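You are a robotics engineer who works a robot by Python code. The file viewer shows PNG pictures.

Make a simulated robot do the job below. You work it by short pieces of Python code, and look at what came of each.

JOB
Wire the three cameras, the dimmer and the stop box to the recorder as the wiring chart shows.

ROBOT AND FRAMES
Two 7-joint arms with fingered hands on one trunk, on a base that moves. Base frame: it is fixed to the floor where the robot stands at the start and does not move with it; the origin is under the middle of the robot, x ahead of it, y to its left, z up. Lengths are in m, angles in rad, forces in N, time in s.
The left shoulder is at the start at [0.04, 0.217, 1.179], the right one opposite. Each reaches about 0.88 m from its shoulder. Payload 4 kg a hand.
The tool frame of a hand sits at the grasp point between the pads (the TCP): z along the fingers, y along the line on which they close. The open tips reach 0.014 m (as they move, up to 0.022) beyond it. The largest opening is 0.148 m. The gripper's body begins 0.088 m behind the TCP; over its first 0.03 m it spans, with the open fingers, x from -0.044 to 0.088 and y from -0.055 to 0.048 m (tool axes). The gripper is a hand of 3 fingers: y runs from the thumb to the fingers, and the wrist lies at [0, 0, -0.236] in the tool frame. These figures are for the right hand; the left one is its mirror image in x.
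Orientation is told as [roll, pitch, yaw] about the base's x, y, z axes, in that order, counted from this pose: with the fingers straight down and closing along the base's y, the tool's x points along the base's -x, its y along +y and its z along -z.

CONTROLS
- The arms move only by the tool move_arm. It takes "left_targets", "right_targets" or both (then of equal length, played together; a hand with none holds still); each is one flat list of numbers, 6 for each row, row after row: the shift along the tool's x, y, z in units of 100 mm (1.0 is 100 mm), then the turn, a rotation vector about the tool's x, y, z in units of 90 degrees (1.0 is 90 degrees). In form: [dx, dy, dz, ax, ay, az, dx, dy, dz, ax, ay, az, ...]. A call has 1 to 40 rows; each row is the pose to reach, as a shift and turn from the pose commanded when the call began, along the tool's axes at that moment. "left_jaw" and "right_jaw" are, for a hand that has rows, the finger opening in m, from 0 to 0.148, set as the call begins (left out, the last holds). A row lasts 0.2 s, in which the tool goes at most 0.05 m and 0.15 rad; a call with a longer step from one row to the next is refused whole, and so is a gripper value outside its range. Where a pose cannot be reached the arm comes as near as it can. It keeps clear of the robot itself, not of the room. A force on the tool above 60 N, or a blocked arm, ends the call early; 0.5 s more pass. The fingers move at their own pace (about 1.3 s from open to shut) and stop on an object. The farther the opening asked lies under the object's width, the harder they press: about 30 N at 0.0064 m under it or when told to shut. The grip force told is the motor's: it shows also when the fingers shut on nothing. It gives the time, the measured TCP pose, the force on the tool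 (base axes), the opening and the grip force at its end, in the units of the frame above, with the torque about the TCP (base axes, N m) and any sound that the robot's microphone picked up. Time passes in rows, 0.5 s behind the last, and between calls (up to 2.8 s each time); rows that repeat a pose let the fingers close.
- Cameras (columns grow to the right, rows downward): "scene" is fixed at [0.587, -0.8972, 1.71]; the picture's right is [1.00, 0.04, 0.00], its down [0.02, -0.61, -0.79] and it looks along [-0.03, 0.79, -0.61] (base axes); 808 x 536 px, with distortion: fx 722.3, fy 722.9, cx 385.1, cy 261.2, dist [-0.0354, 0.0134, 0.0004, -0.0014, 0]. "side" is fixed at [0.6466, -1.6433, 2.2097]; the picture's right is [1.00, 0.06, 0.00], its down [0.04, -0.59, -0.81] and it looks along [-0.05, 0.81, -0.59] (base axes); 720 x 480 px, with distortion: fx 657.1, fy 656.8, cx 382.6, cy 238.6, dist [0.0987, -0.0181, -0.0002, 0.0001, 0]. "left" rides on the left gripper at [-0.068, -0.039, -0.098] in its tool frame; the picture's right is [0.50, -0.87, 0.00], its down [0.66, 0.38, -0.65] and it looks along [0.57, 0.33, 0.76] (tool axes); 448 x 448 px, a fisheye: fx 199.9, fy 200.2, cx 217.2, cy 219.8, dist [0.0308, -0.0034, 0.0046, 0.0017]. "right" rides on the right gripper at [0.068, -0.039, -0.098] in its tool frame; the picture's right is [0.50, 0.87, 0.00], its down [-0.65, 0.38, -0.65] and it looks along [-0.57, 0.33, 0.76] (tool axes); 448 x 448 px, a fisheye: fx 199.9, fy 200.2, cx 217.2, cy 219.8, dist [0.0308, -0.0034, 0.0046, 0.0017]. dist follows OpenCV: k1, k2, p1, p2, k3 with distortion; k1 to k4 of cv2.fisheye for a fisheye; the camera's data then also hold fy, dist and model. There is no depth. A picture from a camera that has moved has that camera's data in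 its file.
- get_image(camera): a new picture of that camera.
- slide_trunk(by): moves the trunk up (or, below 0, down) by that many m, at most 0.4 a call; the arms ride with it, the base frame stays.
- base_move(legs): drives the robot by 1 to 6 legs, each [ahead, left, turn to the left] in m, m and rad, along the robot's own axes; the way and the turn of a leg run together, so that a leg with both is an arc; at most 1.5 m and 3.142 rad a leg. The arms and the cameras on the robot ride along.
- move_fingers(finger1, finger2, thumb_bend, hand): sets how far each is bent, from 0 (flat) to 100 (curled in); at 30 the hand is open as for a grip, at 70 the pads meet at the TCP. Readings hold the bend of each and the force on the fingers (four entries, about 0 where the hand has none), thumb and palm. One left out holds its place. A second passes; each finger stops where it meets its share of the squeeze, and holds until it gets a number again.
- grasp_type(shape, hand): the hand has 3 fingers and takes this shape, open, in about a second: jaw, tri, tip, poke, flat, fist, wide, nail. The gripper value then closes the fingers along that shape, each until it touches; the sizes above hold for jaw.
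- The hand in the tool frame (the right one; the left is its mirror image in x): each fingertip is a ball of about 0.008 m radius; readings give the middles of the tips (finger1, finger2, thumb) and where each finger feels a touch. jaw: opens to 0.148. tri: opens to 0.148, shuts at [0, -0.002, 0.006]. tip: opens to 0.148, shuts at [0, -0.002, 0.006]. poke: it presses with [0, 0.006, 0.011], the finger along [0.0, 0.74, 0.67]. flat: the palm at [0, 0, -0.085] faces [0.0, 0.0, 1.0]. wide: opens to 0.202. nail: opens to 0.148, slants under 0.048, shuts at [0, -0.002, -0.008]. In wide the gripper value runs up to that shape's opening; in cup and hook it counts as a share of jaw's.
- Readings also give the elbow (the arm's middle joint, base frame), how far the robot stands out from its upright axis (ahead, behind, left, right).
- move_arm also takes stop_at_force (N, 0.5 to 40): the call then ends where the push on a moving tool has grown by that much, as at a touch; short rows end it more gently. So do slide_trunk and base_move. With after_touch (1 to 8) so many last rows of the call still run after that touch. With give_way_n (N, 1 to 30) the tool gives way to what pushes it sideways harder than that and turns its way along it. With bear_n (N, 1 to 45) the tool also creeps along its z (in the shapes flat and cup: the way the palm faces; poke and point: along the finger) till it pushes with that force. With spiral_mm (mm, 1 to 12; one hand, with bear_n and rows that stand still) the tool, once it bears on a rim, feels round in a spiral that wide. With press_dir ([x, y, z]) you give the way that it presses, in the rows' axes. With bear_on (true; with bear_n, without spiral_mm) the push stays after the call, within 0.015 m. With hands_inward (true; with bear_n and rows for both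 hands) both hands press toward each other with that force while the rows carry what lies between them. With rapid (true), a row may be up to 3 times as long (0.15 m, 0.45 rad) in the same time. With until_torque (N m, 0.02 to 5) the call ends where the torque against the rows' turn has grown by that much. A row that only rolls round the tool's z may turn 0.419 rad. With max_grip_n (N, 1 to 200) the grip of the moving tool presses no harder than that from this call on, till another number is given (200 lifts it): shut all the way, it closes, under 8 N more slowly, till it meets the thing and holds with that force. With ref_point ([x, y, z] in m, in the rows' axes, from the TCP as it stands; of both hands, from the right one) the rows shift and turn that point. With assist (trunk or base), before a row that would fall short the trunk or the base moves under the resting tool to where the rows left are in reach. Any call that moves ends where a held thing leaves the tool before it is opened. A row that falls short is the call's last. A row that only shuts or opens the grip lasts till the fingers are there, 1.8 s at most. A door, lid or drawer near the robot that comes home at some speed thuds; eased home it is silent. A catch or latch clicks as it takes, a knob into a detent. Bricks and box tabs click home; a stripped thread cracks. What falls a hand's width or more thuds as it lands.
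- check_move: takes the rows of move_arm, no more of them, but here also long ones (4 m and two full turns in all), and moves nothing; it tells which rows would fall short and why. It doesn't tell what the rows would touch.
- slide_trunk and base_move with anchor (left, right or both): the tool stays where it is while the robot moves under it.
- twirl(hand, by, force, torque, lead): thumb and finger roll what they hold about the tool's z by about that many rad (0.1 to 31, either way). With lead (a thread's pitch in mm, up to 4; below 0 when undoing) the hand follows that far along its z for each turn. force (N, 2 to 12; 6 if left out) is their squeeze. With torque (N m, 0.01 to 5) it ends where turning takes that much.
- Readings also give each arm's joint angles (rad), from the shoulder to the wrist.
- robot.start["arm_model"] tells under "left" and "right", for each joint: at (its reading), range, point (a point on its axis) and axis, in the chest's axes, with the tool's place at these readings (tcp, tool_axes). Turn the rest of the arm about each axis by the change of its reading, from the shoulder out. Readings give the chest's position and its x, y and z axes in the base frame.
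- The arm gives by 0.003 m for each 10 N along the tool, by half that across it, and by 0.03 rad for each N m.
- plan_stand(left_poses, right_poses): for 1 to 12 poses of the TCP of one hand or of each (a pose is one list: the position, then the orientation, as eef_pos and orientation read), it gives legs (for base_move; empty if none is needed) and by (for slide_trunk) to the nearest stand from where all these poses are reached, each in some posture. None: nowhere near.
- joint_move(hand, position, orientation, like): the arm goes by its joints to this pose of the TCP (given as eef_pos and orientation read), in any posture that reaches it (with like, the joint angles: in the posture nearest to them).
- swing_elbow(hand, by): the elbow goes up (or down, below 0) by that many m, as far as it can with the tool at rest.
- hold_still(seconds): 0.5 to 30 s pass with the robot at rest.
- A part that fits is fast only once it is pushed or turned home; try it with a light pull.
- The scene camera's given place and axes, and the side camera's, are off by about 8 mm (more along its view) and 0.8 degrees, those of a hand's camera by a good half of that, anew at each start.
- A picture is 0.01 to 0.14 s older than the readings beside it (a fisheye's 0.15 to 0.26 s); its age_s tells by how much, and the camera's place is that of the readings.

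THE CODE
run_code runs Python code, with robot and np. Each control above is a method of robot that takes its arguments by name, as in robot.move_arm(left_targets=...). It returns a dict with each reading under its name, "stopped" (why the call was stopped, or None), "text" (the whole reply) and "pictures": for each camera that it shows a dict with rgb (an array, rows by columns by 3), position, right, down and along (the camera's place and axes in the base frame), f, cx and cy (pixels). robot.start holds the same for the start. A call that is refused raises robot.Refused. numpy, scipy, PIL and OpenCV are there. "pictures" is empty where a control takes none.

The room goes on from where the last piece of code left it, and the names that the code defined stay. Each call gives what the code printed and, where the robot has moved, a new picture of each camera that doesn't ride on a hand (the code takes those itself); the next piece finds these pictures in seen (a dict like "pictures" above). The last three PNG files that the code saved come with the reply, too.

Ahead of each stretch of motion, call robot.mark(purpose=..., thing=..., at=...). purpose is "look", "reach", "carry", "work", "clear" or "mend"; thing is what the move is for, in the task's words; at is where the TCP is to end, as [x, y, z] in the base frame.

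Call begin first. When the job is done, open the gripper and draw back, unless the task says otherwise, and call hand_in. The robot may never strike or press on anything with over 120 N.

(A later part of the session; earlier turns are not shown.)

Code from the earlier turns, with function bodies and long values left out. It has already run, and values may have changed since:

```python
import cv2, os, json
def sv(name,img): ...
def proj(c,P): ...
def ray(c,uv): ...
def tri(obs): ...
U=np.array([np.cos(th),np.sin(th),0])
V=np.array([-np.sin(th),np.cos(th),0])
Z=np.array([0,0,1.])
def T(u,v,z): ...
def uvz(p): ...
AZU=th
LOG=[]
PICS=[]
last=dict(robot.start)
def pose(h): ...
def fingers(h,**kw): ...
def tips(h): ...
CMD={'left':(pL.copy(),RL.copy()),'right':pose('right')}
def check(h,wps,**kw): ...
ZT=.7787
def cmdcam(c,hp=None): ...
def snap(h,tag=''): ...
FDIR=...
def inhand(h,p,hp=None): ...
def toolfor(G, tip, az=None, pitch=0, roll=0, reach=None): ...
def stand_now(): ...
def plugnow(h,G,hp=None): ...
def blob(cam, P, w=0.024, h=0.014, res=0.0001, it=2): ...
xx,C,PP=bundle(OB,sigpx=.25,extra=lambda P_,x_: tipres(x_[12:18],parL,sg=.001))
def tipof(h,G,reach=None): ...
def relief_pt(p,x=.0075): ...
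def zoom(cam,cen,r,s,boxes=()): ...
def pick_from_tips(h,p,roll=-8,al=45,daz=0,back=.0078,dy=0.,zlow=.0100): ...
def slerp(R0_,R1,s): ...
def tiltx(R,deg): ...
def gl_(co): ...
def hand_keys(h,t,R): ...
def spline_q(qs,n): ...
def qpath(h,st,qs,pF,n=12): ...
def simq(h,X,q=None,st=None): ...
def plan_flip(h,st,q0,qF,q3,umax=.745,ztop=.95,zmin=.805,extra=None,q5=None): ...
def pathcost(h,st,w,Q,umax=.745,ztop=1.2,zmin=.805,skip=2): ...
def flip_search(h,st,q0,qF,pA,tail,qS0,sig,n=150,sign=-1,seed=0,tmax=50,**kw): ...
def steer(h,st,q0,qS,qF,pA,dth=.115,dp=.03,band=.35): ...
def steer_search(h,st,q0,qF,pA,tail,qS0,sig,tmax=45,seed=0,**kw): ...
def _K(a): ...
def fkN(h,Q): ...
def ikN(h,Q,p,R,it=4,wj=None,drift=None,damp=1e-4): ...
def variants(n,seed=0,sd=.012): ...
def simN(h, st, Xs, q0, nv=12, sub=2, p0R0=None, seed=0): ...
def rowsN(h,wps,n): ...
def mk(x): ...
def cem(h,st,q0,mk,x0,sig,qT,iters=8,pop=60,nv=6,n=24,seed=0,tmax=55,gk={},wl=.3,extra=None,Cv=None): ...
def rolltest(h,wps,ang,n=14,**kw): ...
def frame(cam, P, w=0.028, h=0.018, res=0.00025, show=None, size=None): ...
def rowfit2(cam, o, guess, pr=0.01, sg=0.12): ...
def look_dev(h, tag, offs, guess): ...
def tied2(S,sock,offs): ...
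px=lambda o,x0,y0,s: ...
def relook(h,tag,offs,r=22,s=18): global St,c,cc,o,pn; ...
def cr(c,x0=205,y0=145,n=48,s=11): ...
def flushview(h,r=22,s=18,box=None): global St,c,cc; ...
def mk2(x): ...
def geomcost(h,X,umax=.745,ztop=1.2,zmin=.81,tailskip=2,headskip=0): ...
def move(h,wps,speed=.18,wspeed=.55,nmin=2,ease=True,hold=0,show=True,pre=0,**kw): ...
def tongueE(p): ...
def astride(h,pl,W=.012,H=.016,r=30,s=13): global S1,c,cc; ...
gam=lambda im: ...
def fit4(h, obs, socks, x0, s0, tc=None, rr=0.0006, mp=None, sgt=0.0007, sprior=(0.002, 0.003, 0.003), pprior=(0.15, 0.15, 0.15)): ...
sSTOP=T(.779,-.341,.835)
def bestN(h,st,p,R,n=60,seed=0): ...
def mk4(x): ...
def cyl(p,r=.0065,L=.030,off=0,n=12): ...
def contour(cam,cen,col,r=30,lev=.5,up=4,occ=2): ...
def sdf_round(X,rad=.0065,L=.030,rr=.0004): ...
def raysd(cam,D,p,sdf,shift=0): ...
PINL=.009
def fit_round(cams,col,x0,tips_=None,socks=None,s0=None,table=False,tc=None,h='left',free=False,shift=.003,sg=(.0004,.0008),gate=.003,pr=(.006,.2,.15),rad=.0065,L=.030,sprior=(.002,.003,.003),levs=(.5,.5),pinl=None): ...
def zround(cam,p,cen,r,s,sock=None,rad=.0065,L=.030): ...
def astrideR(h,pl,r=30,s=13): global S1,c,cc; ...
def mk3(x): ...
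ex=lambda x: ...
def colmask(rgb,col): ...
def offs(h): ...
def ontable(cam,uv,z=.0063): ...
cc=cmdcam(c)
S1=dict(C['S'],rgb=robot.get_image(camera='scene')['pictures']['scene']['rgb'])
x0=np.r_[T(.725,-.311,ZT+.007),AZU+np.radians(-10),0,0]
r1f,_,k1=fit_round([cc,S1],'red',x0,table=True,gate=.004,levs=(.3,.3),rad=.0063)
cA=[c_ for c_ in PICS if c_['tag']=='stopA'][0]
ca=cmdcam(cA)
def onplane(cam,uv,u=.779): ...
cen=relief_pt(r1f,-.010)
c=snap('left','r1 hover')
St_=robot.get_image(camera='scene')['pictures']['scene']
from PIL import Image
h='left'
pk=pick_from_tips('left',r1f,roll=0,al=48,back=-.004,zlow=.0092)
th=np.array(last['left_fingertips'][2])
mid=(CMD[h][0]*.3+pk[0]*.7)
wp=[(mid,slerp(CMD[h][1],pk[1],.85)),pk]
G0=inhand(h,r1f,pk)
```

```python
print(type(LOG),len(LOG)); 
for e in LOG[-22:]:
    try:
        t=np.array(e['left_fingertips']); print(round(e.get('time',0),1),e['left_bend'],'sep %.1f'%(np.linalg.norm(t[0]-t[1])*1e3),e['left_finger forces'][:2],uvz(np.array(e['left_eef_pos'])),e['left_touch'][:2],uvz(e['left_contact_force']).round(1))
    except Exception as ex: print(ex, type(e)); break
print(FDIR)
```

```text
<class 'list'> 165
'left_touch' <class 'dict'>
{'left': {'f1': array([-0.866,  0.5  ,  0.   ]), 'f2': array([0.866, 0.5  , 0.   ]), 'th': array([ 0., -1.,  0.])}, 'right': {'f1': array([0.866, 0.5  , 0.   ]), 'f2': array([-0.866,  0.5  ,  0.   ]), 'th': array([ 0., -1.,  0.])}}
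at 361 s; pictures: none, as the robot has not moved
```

```python
print(LOG[-1].keys())
for e in LOG[-22:]:
    if 'left_fingertips' in e:
        t=np.array(e['left_fingertips']); print(e.get('time'),e.get('left_bend'),'sep %.1f'%(np.linalg.norm(t[0]-t[1])*1e3),e.get('left_finger forces',[0,0])[:2],uvz(np.array(e['left_eef_pos'])),e.get('left_touch'),uvz(e['left_contact_force']).round(1))
```

```text
dict_keys(['stopped', 'text', 'clock', 'left_eef_pos', 'left_orientation', 'left_contact_force', 'left_mean force', 'left_torque', 'left_grip_width', 'left_gripper_force', 'left_shape', 'left_bend', 'left_finger forces', 'left_fingertips', 'left_joint angles', 'left_elbow', 'right_eef_pos', 'right_orientation', 'right_contact_force', 'right_mean force', 'right_torque', 'right_grip_width', 'right_gripper_force', 'right_shape', 'right_bend', 'right_finger forces', 'right_fingertips', 'right_joint angles', 'right_elbow', 'trunk travel left (down, up)', 'robot x, y, heading', 'stands out', 'chest position', 'chest axes'])
None [63.0, 62.0, 63.0] sep 37.0 [0.0, 0.0] [ 0.5529 -0.3763  0.8857] None [ 0.9 -0.  -1.3]
None [63.0, 62.0, 63.0] sep 37.0 [0.0, 0.0] [0.5622 0.2095 0.8869] None [-0.4  0.6 -0.6]
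None [64.0, 64.0, 63.0] sep 35.0 [0.0, 0.0] [0.5626 0.2091 0.8205] None [-1.   0.1  0. ]
None [68.0, 68.0, 63.0] sep 21.3 [0.1, 0.0] [0.5626 0.2093 0.8208] None [ 0.2 -0.3  0.7]
None [68.0, 68.0, 63.0] sep 19.8 [0.1, 0.3] [0.5606 0.2075 0.798 ] [None, [0.0033, 0.0071, 0.0081], None] [-0.4  0.6 -0.4]
None [70.0, 70.0, 63.0] sep 15.2 [6.0, 6.2] [0.5606 0.2078 0.7977] [[-0.0028, 0.0047, 0.0078], [0.0032, 0.0053, 0.008], None] [-0.6  0.8 -0.5]
None [71.0, 69.0, 63.0] sep 13.0 [4.7, 5.4] [ 0.7046 -0.3342  0.8436] [[0.0004, 0.0098, 0.0129], [0.0043, 0.0082, 0.013], None] [ 0.  -0.4 -0.6]
None [71.0, 69.0, 63.0] sep 13.4 [4.8, 5.3] [ 0.6736 -0.2717  0.8021] [[0.0, 0.0096, 0.0124], [0.0052, 0.0079, 0.0118], None] [-0.3 -0.1  0.6]
None [67.0, 67.0, 63.0] sep 24.0 [0.0, 0.1] [ 0.6733 -0.2708  0.8025] None [ 0.5 -0.2  0.2]
None [67.0, 67.0, 63.0] sep 22.2 [2.5, 3.0] [ 0.6835 -0.2784  0.7973] [[-0.0088, 0.0119, 0.0128], [0.0079, 0.0108, 0.016], None] [ 0.4 -0.1  4.1]
None [68.0, 70.0, 63.0] sep 17.4 [3.2, 2.2] [ 0.6842 -0.28    0.7962] [[-0.005, 0.0041, 0.0126], [0.0007, 0.0038, 0.0079], None] [ 0.5 -0.8  1. ]
None [68.0, 71.0, 63.0] sep 18.5 [5.5, 2.5] [ 0.6842 -0.2802  0.7961] [[-0.0057, 0.0061, 0.0129], [0.0006, 0.0026, 0.0083], None] [ 0.  -0.2  3.1]
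None [71.0, 69.0, 63.0] sep 15.3 [8.0, 10.8] [ 0.6824 -0.2792  0.7968] [[-0.0002, 0.0062, 0.0127], [0.0045, 0.0053, 0.0115], None] [-0.3 -1.4  4.8]
None [73.0, 70.0, 63.0] sep 13.9 [0.0, 0.0] [ 0.6849 -0.2815  0.8158] None [-0.3  0.7  0.5]
None [66.0, 66.0, 62.0] sep 26.2 [0.0, 0.0] [ 0.6847 -0.2807  0.8154] None [ 0.3 -0.1 -0.1]
None [66.0, 66.0, 36.0] sep 26.3 [0.0, 0.1] [ 0.6846 -0.2808  0.8154] None [-0.3  0.5  0.9]
None [66.0, 66.0, 12.0] sep 26.3 [0.1, 0.0] [ 0.6846 -0.2808  0.8154] None [0.4 0.  0. ]
None [66.0, 66.0, 12.0] sep 26.8 [0.2, 0.4] [ 0.7125 -0.28    0.7995] [None, [0.0071, 0.0091, 0.0076], None] [0.1 0.6 1. ]
None [69.0, 64.0, 11.0] sep 21.5 [6.2, 5.9] [ 0.7121 -0.28    0.7997] [[-0.0024, 0.0058, 0.0091], [0.0099, 0.0065, 0.0106], None] [0.7 1.3 1.2]
None [70.0, 66.0, 26.0] sep 19.2 [8.0, 4.6] [ 0.7117 -0.2797  0.8014] [[-0.0001, 0.0062, 0.0114], [0.0096, 0.0049, 0.0148], None] [-0.3  0.   5.4]
None [70.0, 67.0, 14.0] sep 18.9 [0.0, 0.0] [ 0.7081 -0.2877  0.8161] None [ 0.6 -0.8  0.1]
None [66.0, 66.0, 11.0] sep 26.2 [0.1, 0.0] [ 0.7083 -0.2876  0.8158] None [ 0.1 -0.8 -0.6]
at 361 s; pictures: none, as the robot has not moved
```

```python
pk=pick_from_tips('left',r1f,roll=0,al=48,back=-.004,zlow=.0095)
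mid=(CMD[h][0]*.12+pk[0]*.88); mid[2]=pk[0][2]+.013
robot.mark(purpose='reach',thing='red lead plug for STOP',at=[float(a) for a in pk[0]])
r=move(h,[(mid,slerp(CMD[h][1],pk[1],.9)),pk],speed=.035,wspeed=.3,hold=2,max_grip_n=14)
tips(h); astrideR(h,r1f)
t=np.array(last['left_fingertips']); pt,Rt=pose(h); print('tip z',(pt+t@Rt.T)[:,2])
```

```text
t 362.9 left uvz [ 0.7158 -0.3076  0.7988] F [0.1 0.4 0.4] w 0.1108 gf 0.2 q [ 1.17 -0.08 -1.66  1.08  0.73 -1.31 -1.3 ]
  rows 8 err mm [-0.1  1.5  1.1] rot [-0.001  0.001  0.004]
bend [66.0, 66.0, 12.0] rho [0.016  0.0157 0.1154] z [ 0.0063  0.0059 -0.0165] ff [0.3, 0.3, 0.0, 0.1, 0.0, 0.1] w 0.1108 gf 0.2 {'left_touch': [[-0.0001, 0.0062, 0.0114], [0.0096, 0.0049, 0.0148], None]}
tips in plug frame (measured) [[-12.5, 14.8, 3.4], [-12.0, -12.8, 4.4], [52.4, 1.2, 111.0]]
crop origin 166 181 scale 13 size 780 
crop origin 481 326 scale 13 size 780 
tip z [0.7885 0.7895 0.8956]
at 363 s; pictures: scene, side, a.png
```

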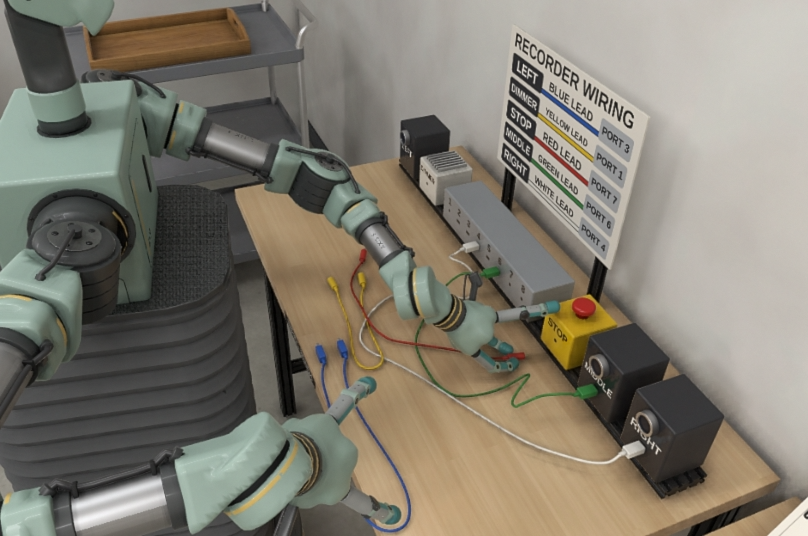

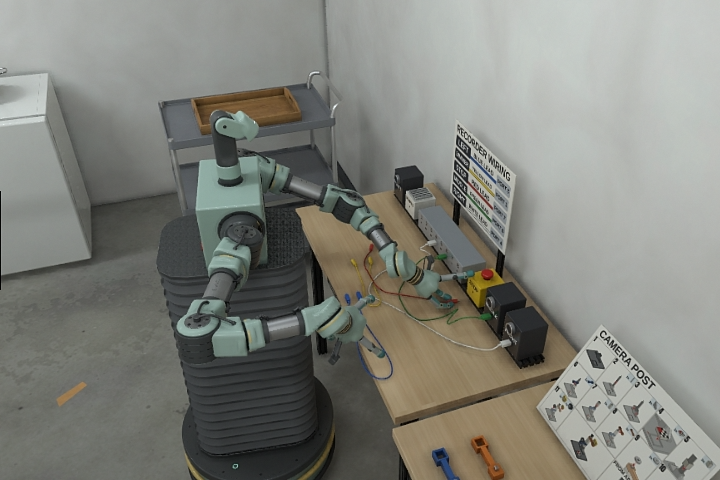

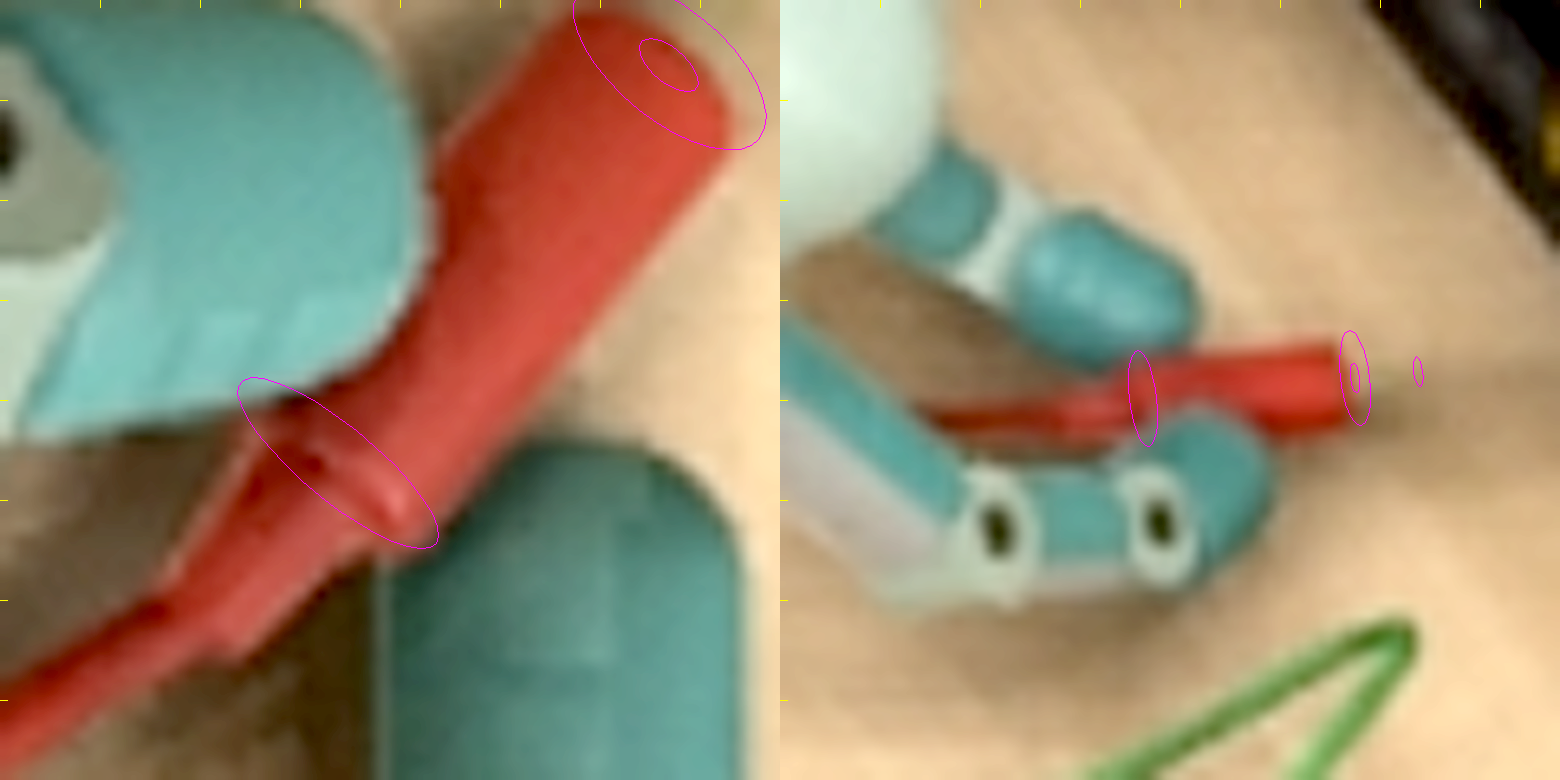

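```python
last['left_touch']=[None,None,None]
r=fingers(h,finger1=69,finger2=69); offs(h)
astrideR(h,r1f)
t=np.array(last['left_fingertips']); pt,Rt=pose(h); print('tip z',(pt+t@Rt.T)[:,2],'sep',np.linalg.norm(t[0]-t[1]))
```

```text
bend [66.0, 67.0, 12.0] rho [0.0135 0.0123 0.1154] z [ 0.0078  0.0082 -0.0165] ff [6.1, 6.4, 0.0, 0.0, 0.0, 0.1] w 0.1093 gf 5.7 {'left_touch': [[-0.0064, 0.0066, 0.0097], [0.0058, 0.005, 0.0089], None]}
tips [[-12.1, 6.0, 7.8], [10.7, 6.0, 8.2]] touch-centre [ 0.4 -0.2  1.3] below axis 0.8 F [-0.9 -0.1  0.2]
tips in plug frame (measured) [[-10.4, 13.0, 4.3], [-10.0, -9.8, 4.1], [51.9, 1.1, 111.3]]
crop origin 166 181 scale 13 size 780 
crop origin 481 326 scale 13 size 780 
tip z [0.7894 0.7892 0.8959] sep 0.02280350850198276
at 364 s; pictures: scene, side, a.png
```

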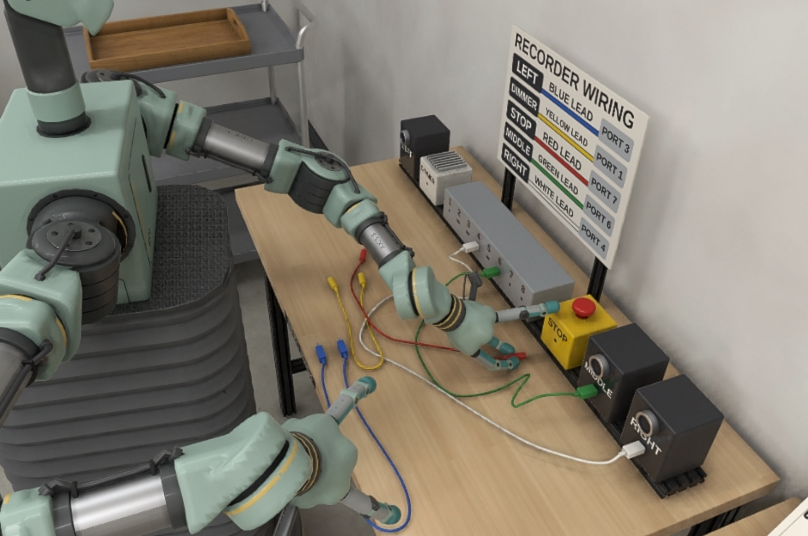

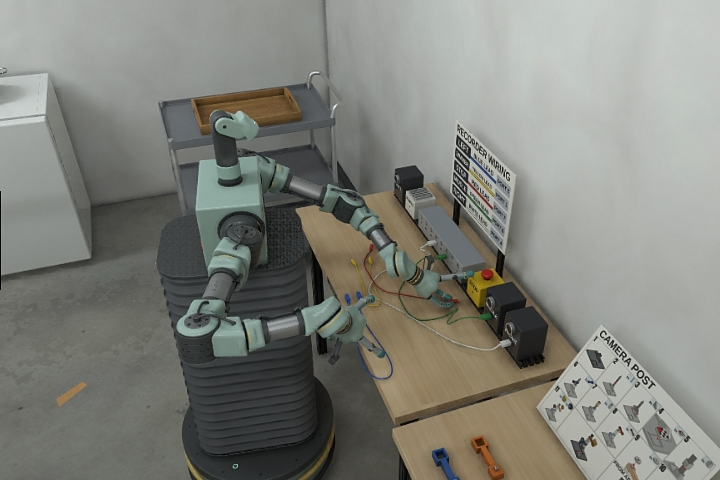

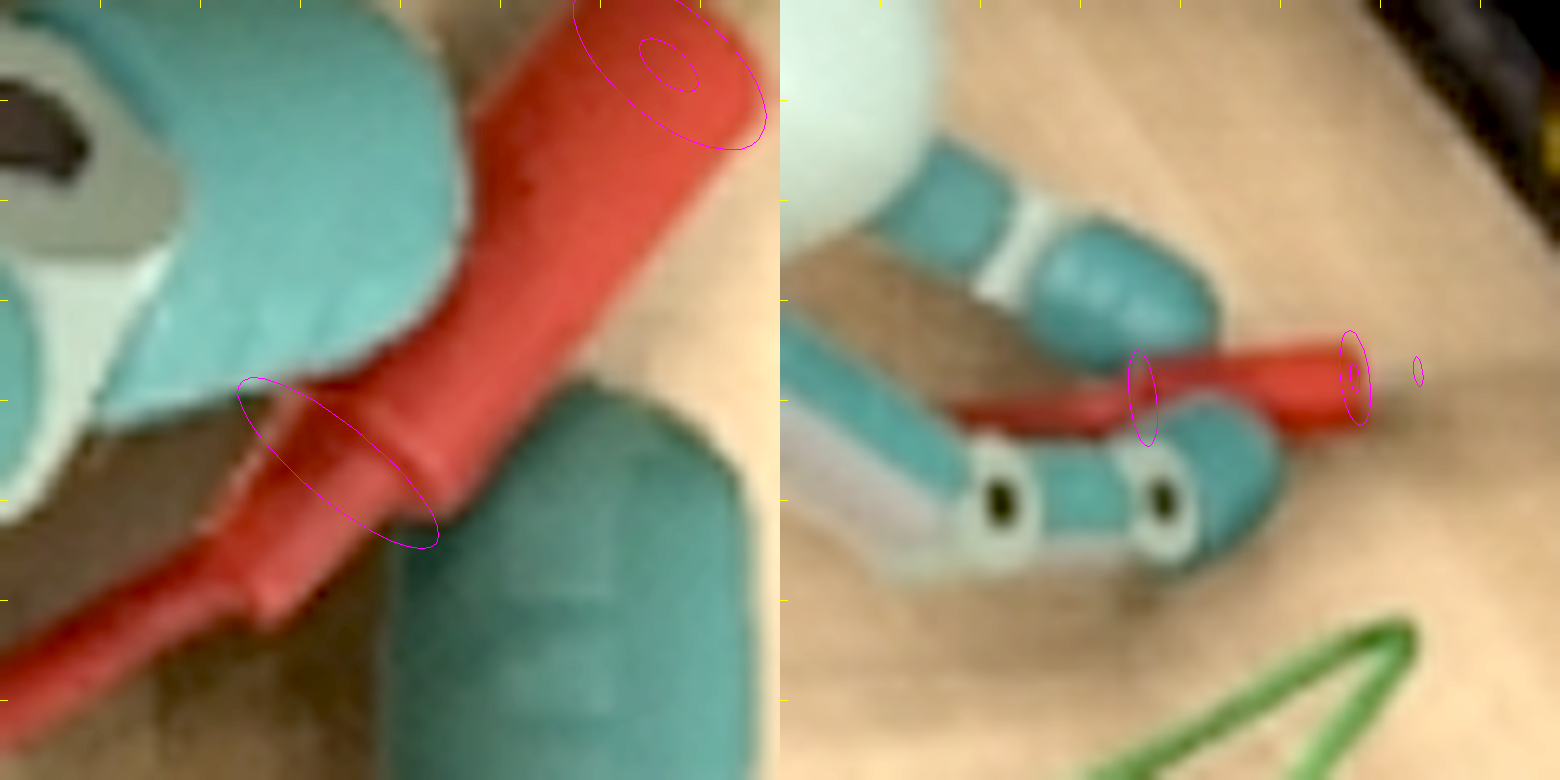

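```python
pp,_,cs=fit_round([cc,S1],'red',r1f,table=True,tc=last['left_touch'][:2],levs=(.3,.3),rad=.0063,h='left')
G=inhand(h,pp); RL=np.radians(-28); RCH=.015+PINL
pre=toolfor(G,sSTOP-.018*U,roll=RL,reach=RCH)
p0,R0=CMD[h]
wp=[(p0+T(-.001,0,.018),R0),(pre[0]+T(-.006,.006,-.006),slerp(R0,pre[1],.8)),pre]
print(uvz(pre[0]),check(h,wp,speed=.05,wspeed=.35)[:200])
robot.mark(purpose='carry',thing='red lead plug to STOP socket',at=[float(a) for a in pre[0]])
r=move(h,wp,speed=.05,wspeed=.35,hold=3); tips(h); offs(h)
c=snap(h,'stop pre'); cc=cmdcam(c); S1=dict(C['S'],rgb=robot.get_image(camera='scene')['pictures']['scene']['rgb'])
pn=plugnow(h,G); cen=pn[:3]+.018*U
sv('a.png',np.hstack([zround(cc,pn,cen,50,8),zround(S1,pn,cen,50,8)]))
```

```text
centre [ 0.7278 -0.3109  0.7855] az -12.5 pitch -0.2 rad 6.30 L 30.0 pts [140, 45] rms 0.23 sd [0.5 0.3 0.7] [0.7 1. ] shift [-0.9 -1.4 -1.7]
[ 0.725  -0.336   0.8462] every row is in reach
left fingertips at the last pose, as now bent (base frame): [[0.798, -0.011, 0.833], [0.805, -0.03, 0.844], [0.839, 0.049, 0.933]]
t 366.6 left uvz [ 0.7254 -0.3353  0.8468] F [ 0.5 -0.6 -0.5] w 0.1091 gf 6.4 q [ 1.13 -0.04 -1.5   1.18  0.57 -1.22 -0.91]
  rows 13 err mm [0.4 0.7 0.6] rot [-0.001 -0.    -0.003]
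bend [67.0, 67.0, 13.0] rho [0.0127 0.0129 0.1154] z [ 0.0067  0.0074 -0.0165] ff [6.6, 6.5, 0.1, 0.0, 0.1, 0.0] w 0.1091 gf 6.4 {'left_touch': [[-0.0071, 0.0072, 0.0084], [0.0057, 0.0072, 0.008], None]}
tips [[-11.3, 5.9, 6.7], [11.3, 6.2, 7.4]] touch-centre [-0.7  1.2  1.1] below axis 1.6 F [ 0.5 -0.6 -0.5]
crop origin 170 131 scale 8 size 800 
crop origin 493 292 scale 8 size 800
at 367 s; pictures: scene, side, a.png
```

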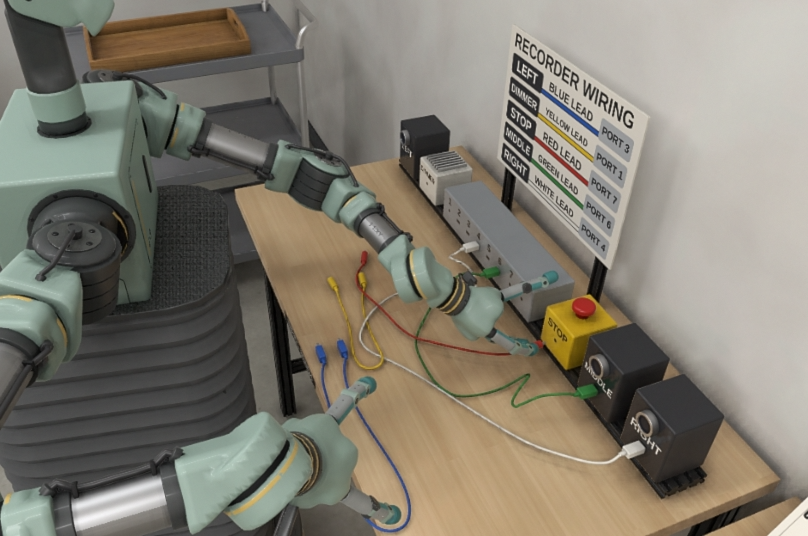

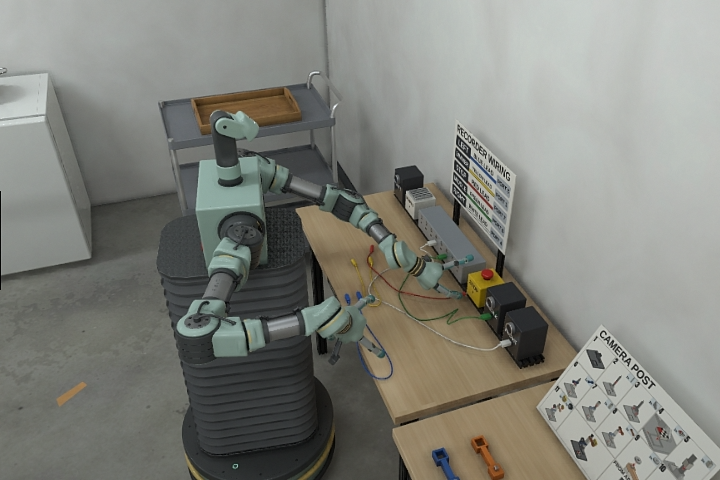

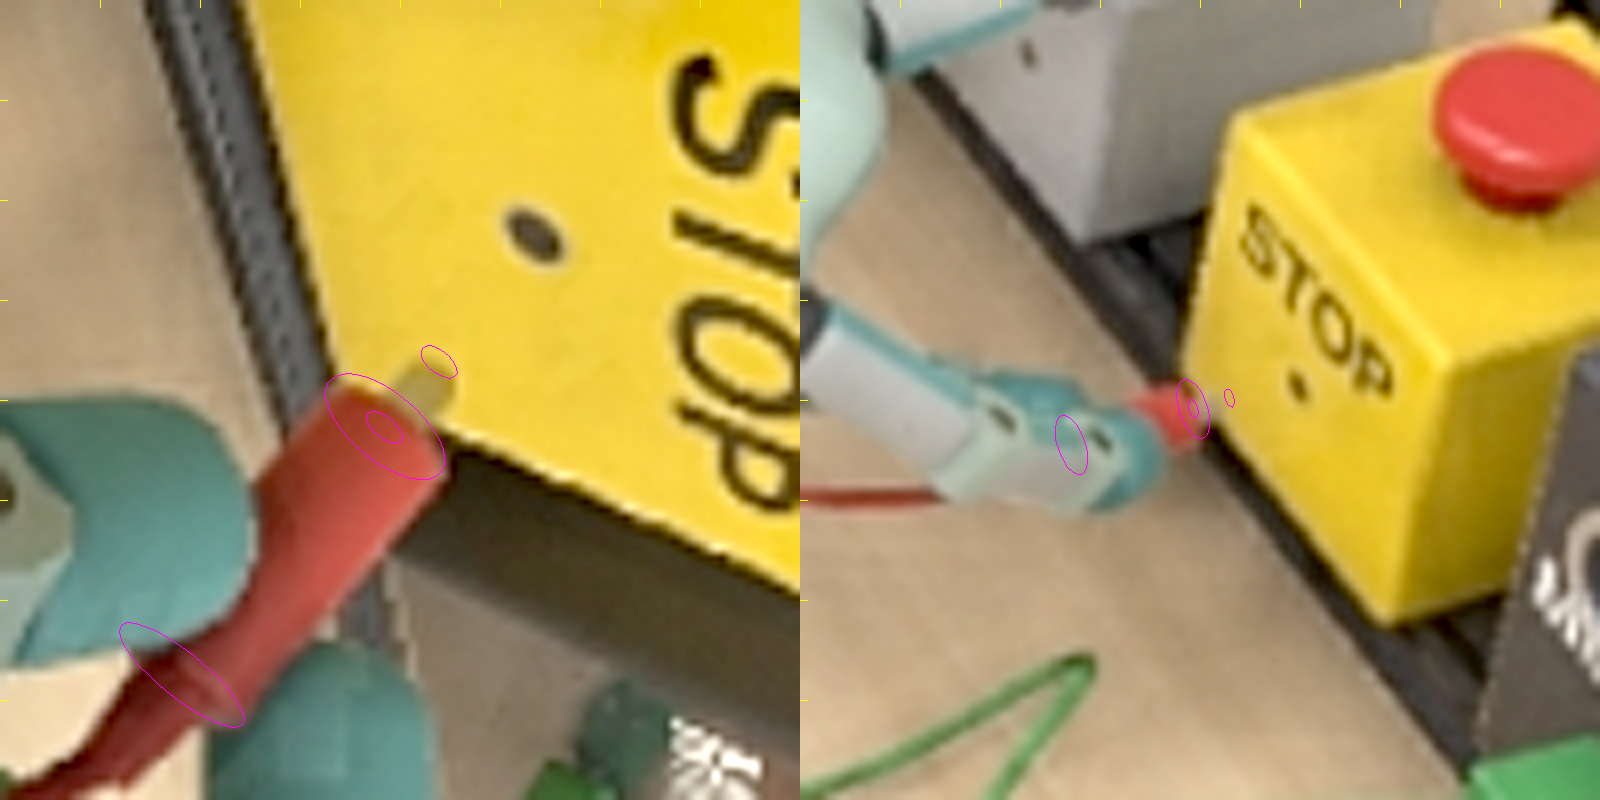

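```python
sock=sSTOP
b0=blob(cc,sock,w=.014,h=.014,it=4); b1=blob(S1,sock,w=.016,h=.016,it=4)
print(b0[0],uvz(b0[1]-sock)*1e3,b0[2]); print(b1[0],uvz(b1[1]-sock)*1e3,b1[2])
pp,s_,cs=fit_round([cc,S1],'red',pn,socks=[b0[0],b1[0]],s0=sock,tc=last['left_touch'][:2],levs=(.3,.3),rad=.0063,h='left')
cen=pp[:3]+.024*U
sv('a.png',np.hstack([zround(cs[0],pp,cen,24,16),zround(cs[1],pp,cen,24,16)]))
```

```text
[236.3818 160.1493] [ 0.     0.497 -0.502] (np.float64(0.005512540497084532), np.float64(0.00546738587540424))
[554.8121 339.9508] [ 0.      0.1962 -3.468 ] (np.float64(0.0063017010589123046), np.float64(0.00581152932193297))
centre [ 0.7367 -0.341   0.8356] az -1.3 pitch 0.6 rad 6.30 L 30.0 pts [153, 35] rms 0.33 sd [0.7 0.5 0.4] [1.1 0.8] shift [-1.3 -0.7 -1. ]
tip-sock [-19.2  -0.    2. ] sock [ 0.7799 -0.3415  0.8339] pinch [-10.4   0.3   0.8]
crop origin 201 152 scale 16 size 768 
crop origin 521 318 scale 16 size 768
at 367 s; pictures: a.png
```

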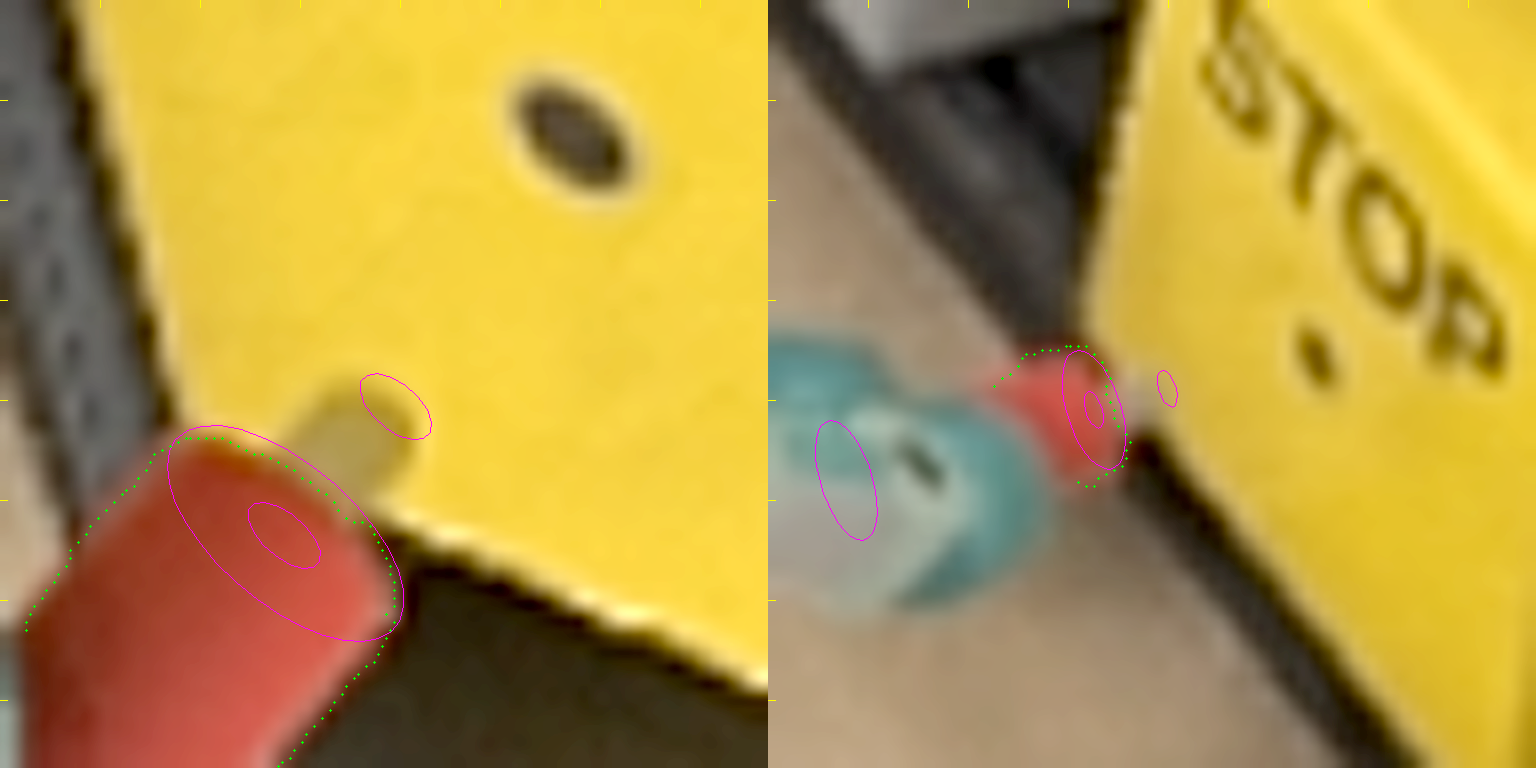

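```python
for pl_ in(.008,.009):
  for fr in(False,True):
    pp,s_,cs=fit_round([cc,S1],'red',pn,tips_=[np.array([223.5,178.06]),None],socks=[b0[0],b1[0]],s0=sock,tc=last['left_touch'][:2],levs=(.35,.35),rad=.0063,h='left',pinl=pl_,free=fr)
cam=cc; d=ray(cc,b0[0][None])[0]; print('ray',uvz(d), np.linalg.norm(sock-cc['position']))
def big(cam,cen,r,s):
    uv=proj(cam,cen)[0]; x0,y0=int(round(uv[0]))-r,int(round(uv[1]))-r; im=cam['rgb'][y0:y0+2*r,x0:x0+2*r]; print('origin',x0,y0,s)
    return cv2.resize(im,None,fx=s,fy=s,interpolation=cv2.INTER_CUBIC)
# average several scene pictures to cut the grain
def avg(cam,n=6): return np.mean([robot.get_image(camera=cam)['pictures'][cam]['rgb'].astype(np.float32) for _ in range(n)],0)
Sa=dict(S1,rgb=avg('scene').round().astype(np.uint8)); Ha=dict(cc,rgb=avg('left').round().astype(np.uint8))
cen=pp[:3]+.022*U
a=big(Ha,cen,16,24); b=big(Sa,cen,16,24)
sv('a.png',np.hstack([a,b]))
```

```text
centre [ 0.7371 -0.3415  0.8353] az -3.5 pitch -1.3 rad 6.30 L 30.0 pts [162, 35] rms 0.37 sd [0.7 0.5 0.4] [1.  0.7] shift [-2.2 -0.  -0.5]
tip-sock [-20.4  -0.7   1.4] sock [ 0.7805 -0.3423  0.8334] pinch [-10.9   0.4   0.7]
centre [ 0.737  -0.3409  0.8357] az -1.3 pitch 0.0 rad 6.33 L 28.3 pts [164, 35] rms 0.35 sd [0.7 0.6 0.5] [1.1 0.8] shift [-1.  -0.7 -1.1]
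tip-sock [-20.5  -0.1   1.7] sock [ 0.7797 -0.3413  0.834 ] pinch [-10.8   0.2   0.6]
centre [ 0.7373 -0.3416  0.8353] az -6.0 pitch -2.9 rad 6.30 L 30.0 pts [160, 35] rms 0.39 sd [0.7 0.5 0.4] [1.  0.7] shift [-2.5  0.4 -0.2]
tip-sock [-19.7  -1.5   0.9] sock [ 0.7808 -0.3426  0.8332] pinch [-11.1  -0.    0.4]
centre [ 0.7373 -0.3412  0.8355] az -4.5 pitch -2.0 rad 6.38 L 28.6 pts [160, 35] rms 0.37 sd [0.8 0.6 0.5] [1.1 0.8] shift [-1.7 -0.1 -0.6]
tip-sock [-19.8  -1.1   1.1] sock [ 0.7802 -0.342   0.8336] pinch [-11.   -0.1   0.4]
ray [ 0.5972 -0.6831 -0.4204] 0.1593887221117307
origin 208 162 24
origin 529 325 24
at 367 s; pictures: a.png
```

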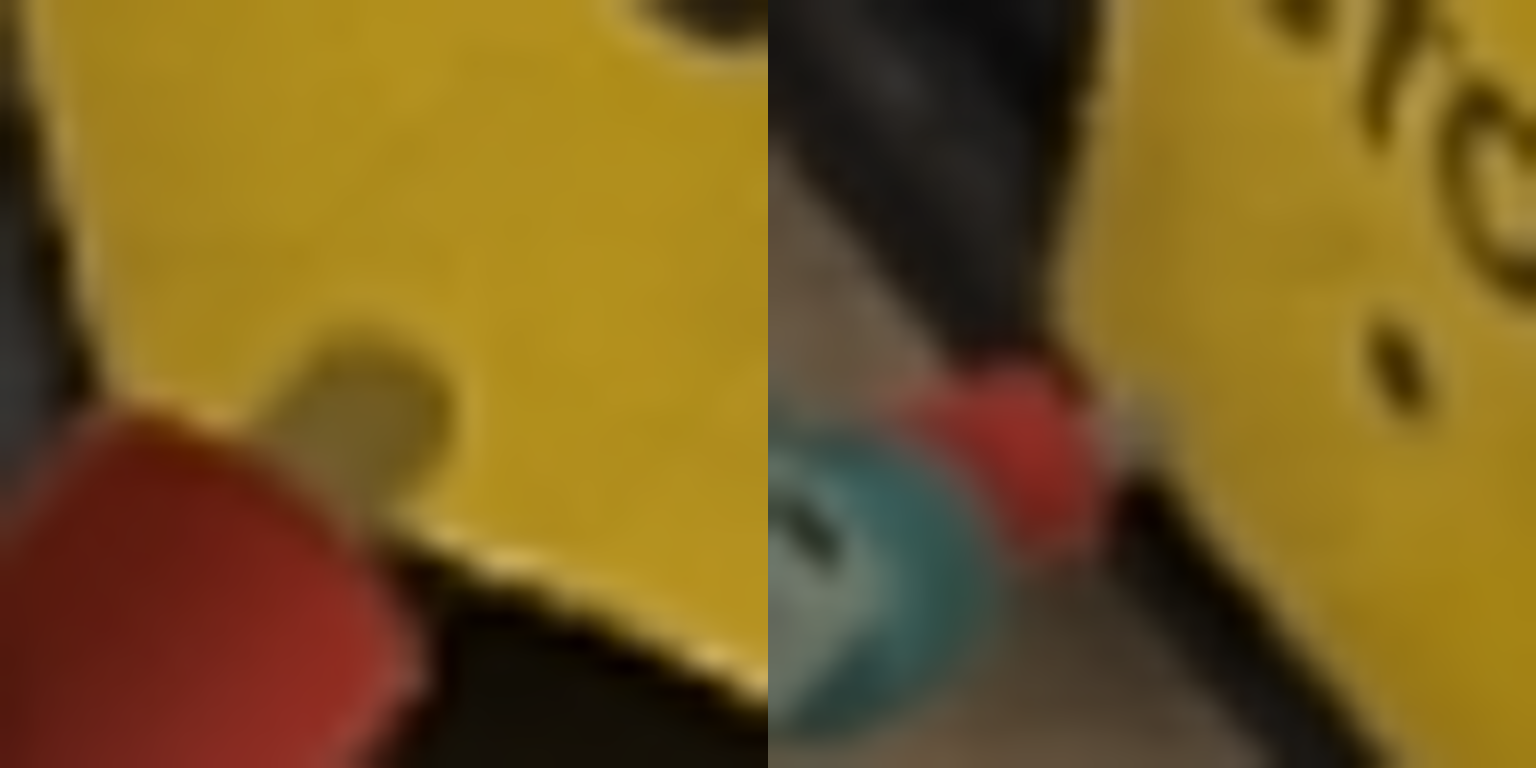

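```python
pp,s_,cs=fit_round([cc,S1],'red',pn,tips_=[np.array([223.5,178.06]),None],socks=[b0[0],b1[0]],s0=sock,tc=last['left_touch'][:2],levs=(.35,.35),rad=.0063,L=.0284,h='left',pinl=.008)
RL_,PINL=.0284,.008; RCH=RL_/2+PINL
sock=s_.copy(); pn=plugnow(h,G); pp[5]=pn[5]; G=inhand(h,pp)
tg=toolfor(G,sock-.004*U,roll=pp[5],reach=RCH)
print(uvz(tg[0]-CMD[h][0])*1e3)
robot.mark(purpose='carry',thing='red lead plug to STOP socket',at=[float(a) for a in tg[0]])
r=move(h,[tg],speed=.025,hold=3); tips(h); offs(h)
def relookR(h,tag,col,r=20,s=19,n=4,tips_=None):
    global c,cc,S1,pn,b0,b1
    c=snap(h,tag); cc=cmdcam(c); cc=dict(cc,rgb=avg(h,n).round().astype(np.uint8)); S1=dict(C['S'],rgb=avg('scene',n).round().astype(np.uint8))
    pn=plugnow(h,G); b0=blob(cc,sock,w=.011,h=.011,it=3); print('hand blob',b0[0],(uvz(b0[1]-sock)*1e3).round(2),np.round(b0[2],4))
    cen=pn[:3]+.02*U; Sx=dict(S1,position=cs[1]['position']); cc0=cc
    sv('a.png',np.vstack([np.hstack([zround(cc,pn,cen,r,s,sock=sock,rad=.0063,L=RL_),gam(zoom(cc,cen,r,s))]),np.hstack([zround(Sx,pn,cen,r,s,sock=sock,rad=.0063,L=RL_),gam(zoom(Sx,cen,r,s))])]))
    print('tip-sock (commanded)',(uvz(tipof(h,G,RCH)-sock)*1000).round(1))
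relookR(h,'stop 4','red')
```

```text
centre [ 0.737  -0.3409  0.8357] az -1.5 pitch -0.2 rad 6.30 L 28.4 pts [164, 35] rms 0.35 sd [0.7 0.5 0.4] [1.2 0.9] shift [-1.  -0.7 -1.1]
tip-sock [-20.5  -0.1   1.7] sock [ 0.7797 -0.3413  0.834 ] pinch [-10.7   0.1   0.5]
[16.3174 -0.7657 -1.7693]
t 368.1 left uvz [ 0.7399 -0.3367  0.8445] F [-0.2  0.1 -1.2] w 0.1091 gf 6.2 q [ 1.14 -0.07 -1.5   1.08  0.56 -1.17 -0.92]
  rows 7 err mm [-1.4  0.1  0.1] rot [ 0.001 -0.007 -0.003]
bend [67.0, 67.0, 13.0] rho [0.0127 0.0129 0.1154] z [ 0.0067  0.0074 -0.0165] ff [6.6, 6.5, 0.0, 0.0, 0.0, 0.1] w 0.1091 gf 6.2 {'left_touch': [[-0.0069, 0.0072, 0.0077], [0.0061, 0.0074, 0.008], None]}
tips [[-11.3, 5.9, 6.7], [11.3, 6.2, 7.4]] touch-centre [-0.4  1.3  0.8] below axis 1.5 F [-0.2  0.1 -1.2]
hand blob [227.0309 173.5378] [0.   1.32 0.35] [0.0055 0.0056]
crop origin 202 160 scale 19 size 760 
crop origin 202 160 scale 19 size 760 
crop origin 532 321 scale 19 size 760 
crop origin 532 321 scale 19 size 760 
tip-sock (commanded) [-4.  0.  0.]
at 368 s; pictures: scene, side, a.png
```

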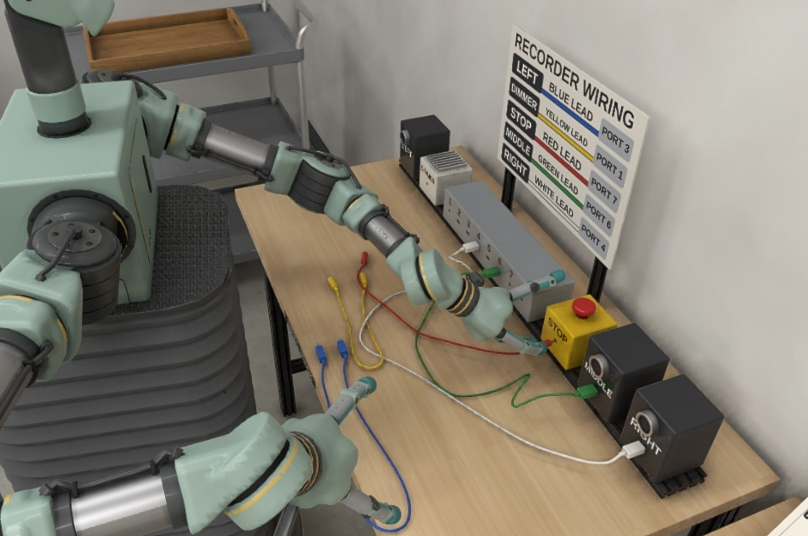

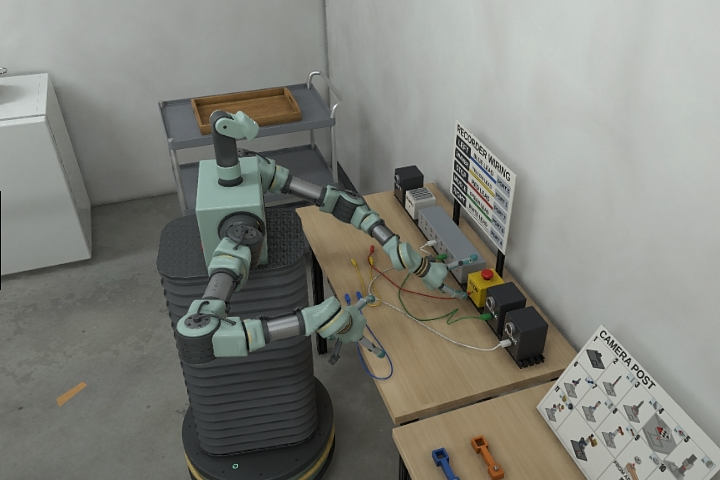

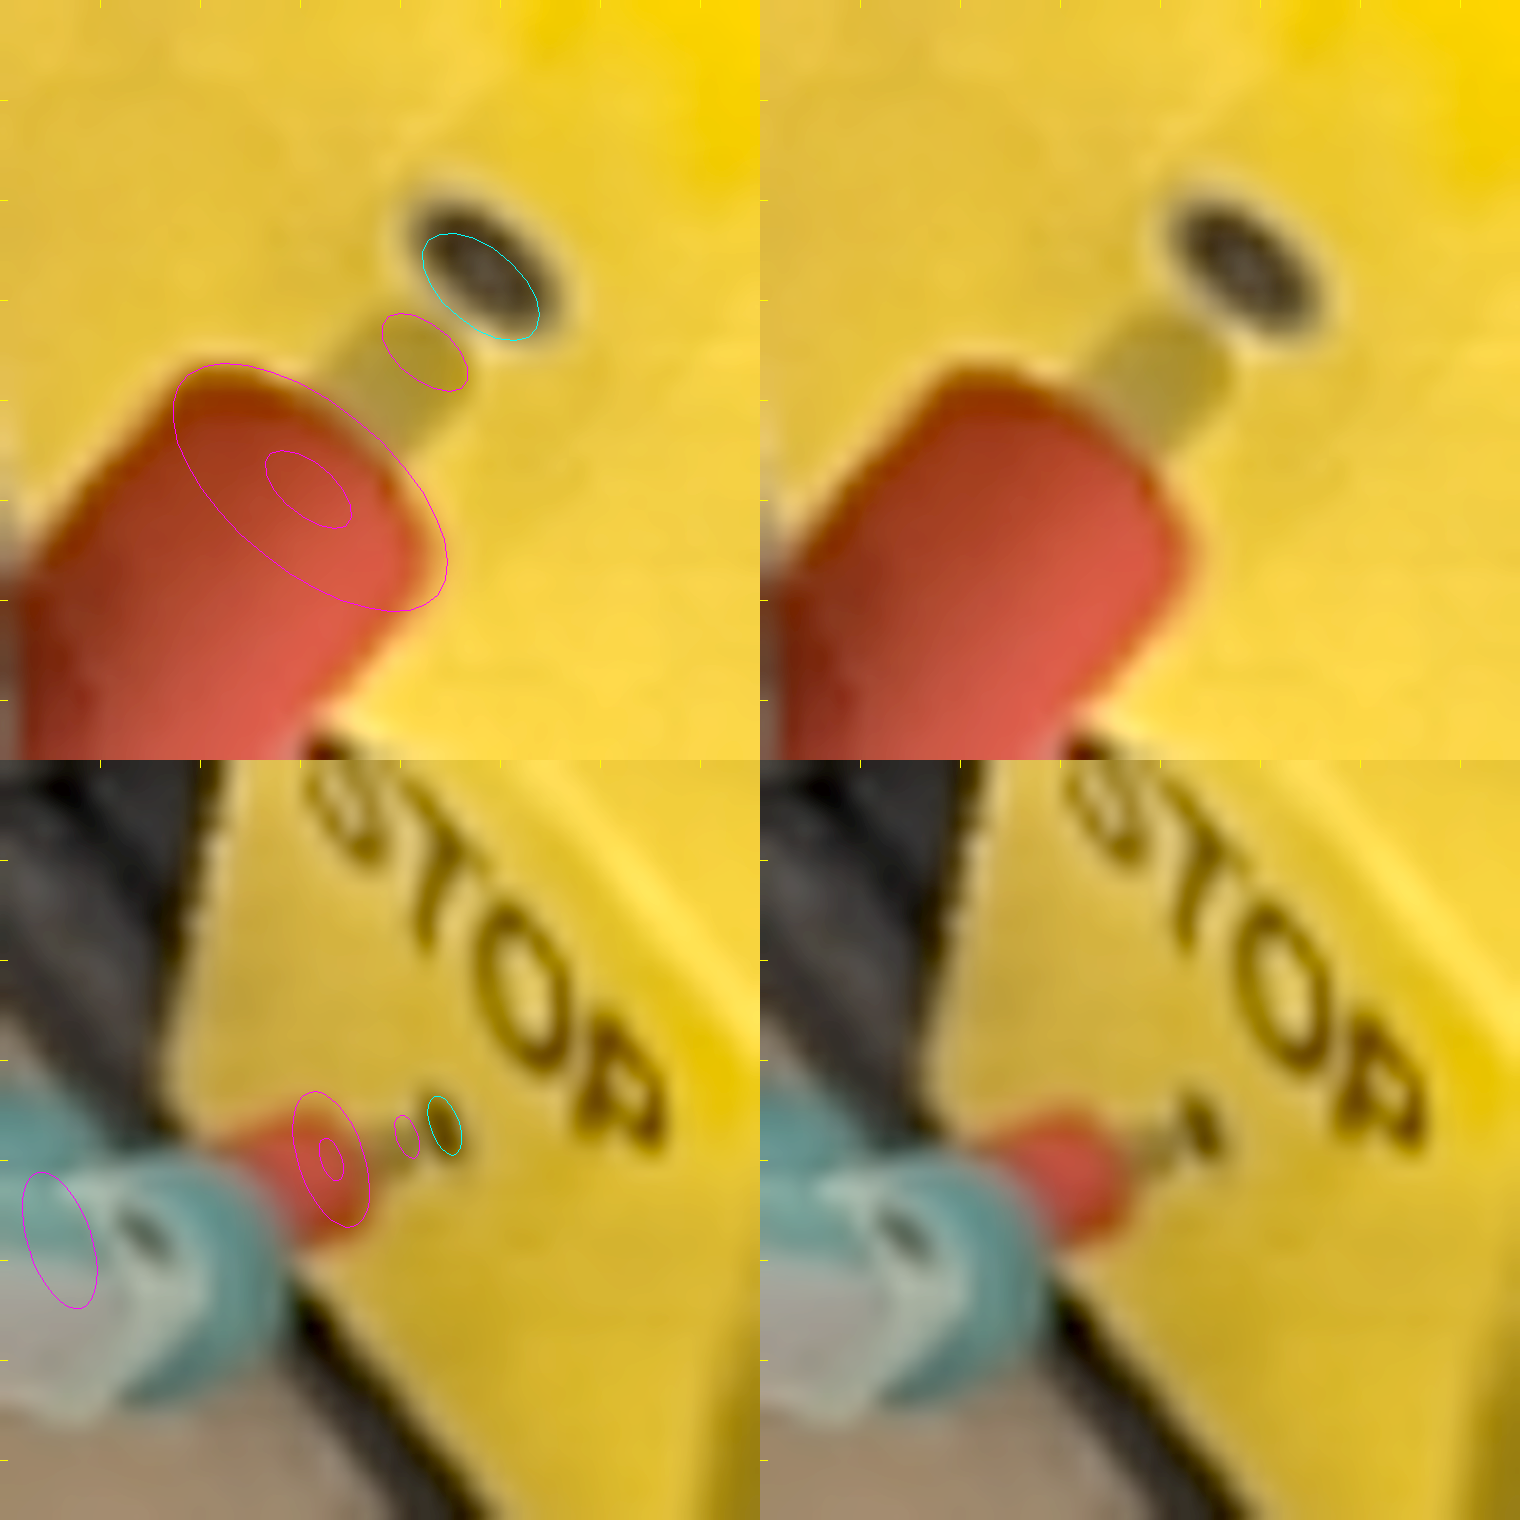

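```python
def rel2(cams,tp,sp,P):
    # offset tip-socket from pixel differences in several views
    A=[];b=[]
    for c_,t_,s__,w in zip(cams,tp,sp,(1/.25,1/.35)):
        J=np.array([(proj(c_,P+1e-3*a)[0]-proj(c_,P)[0]) for a in(U,V,Z)]).T; A.append(J*w); b.append((np.array(t_)-np.array(s__))*w)
    A=np.vstack(A); b=np.concatenate(b); x=np.linalg.lstsq(A,b,rcond=None)[0]
    print('tip-sock',x.round(2),'sd',np.sqrt(np.diag(np.linalg.inv(A.T@A))).round(2),'res',(A@x-b).round(1)); return x
x=rel2([cc,S1],[(223.5,178.2),(552.8,340.9)],[b0[0],(554.81,339.95)],sock-.003*U)
pp2,s2,cs2=fit_round([cc,S1],'red',pn,tips_=[np.array([223.5,178.2]),np.array([552.8,340.9])],socks=[b0[0],np.array([554.81,339.95])],s0=sock,tc=last['left_touch'][:2],levs=(.35,.35),rad=.0063,L=.0284,h='left',pinl=.008)
```

```text
tip-sock [-4.64 -0.76 -0.16] sd [0.36 0.44 0.31] res [ 0.1 -0.  -0.2  0.3]
centre [ 0.7535 -0.3416  0.8337] az -0.0 pitch 0.2 rad 6.30 L 28.4 pts [146, 31] rms 0.25 sd [0.7 0.5 0.5] [1.1 0.8] shift [-1.  -1.2 -1.8]
tip-sock [-4.4 -1.  -0.2] sock [ 0.7801 -0.3406  0.834 ] pinch [-11.    0.1   1.1]
at 368 s; pictures: none, as the robot has not moved
```

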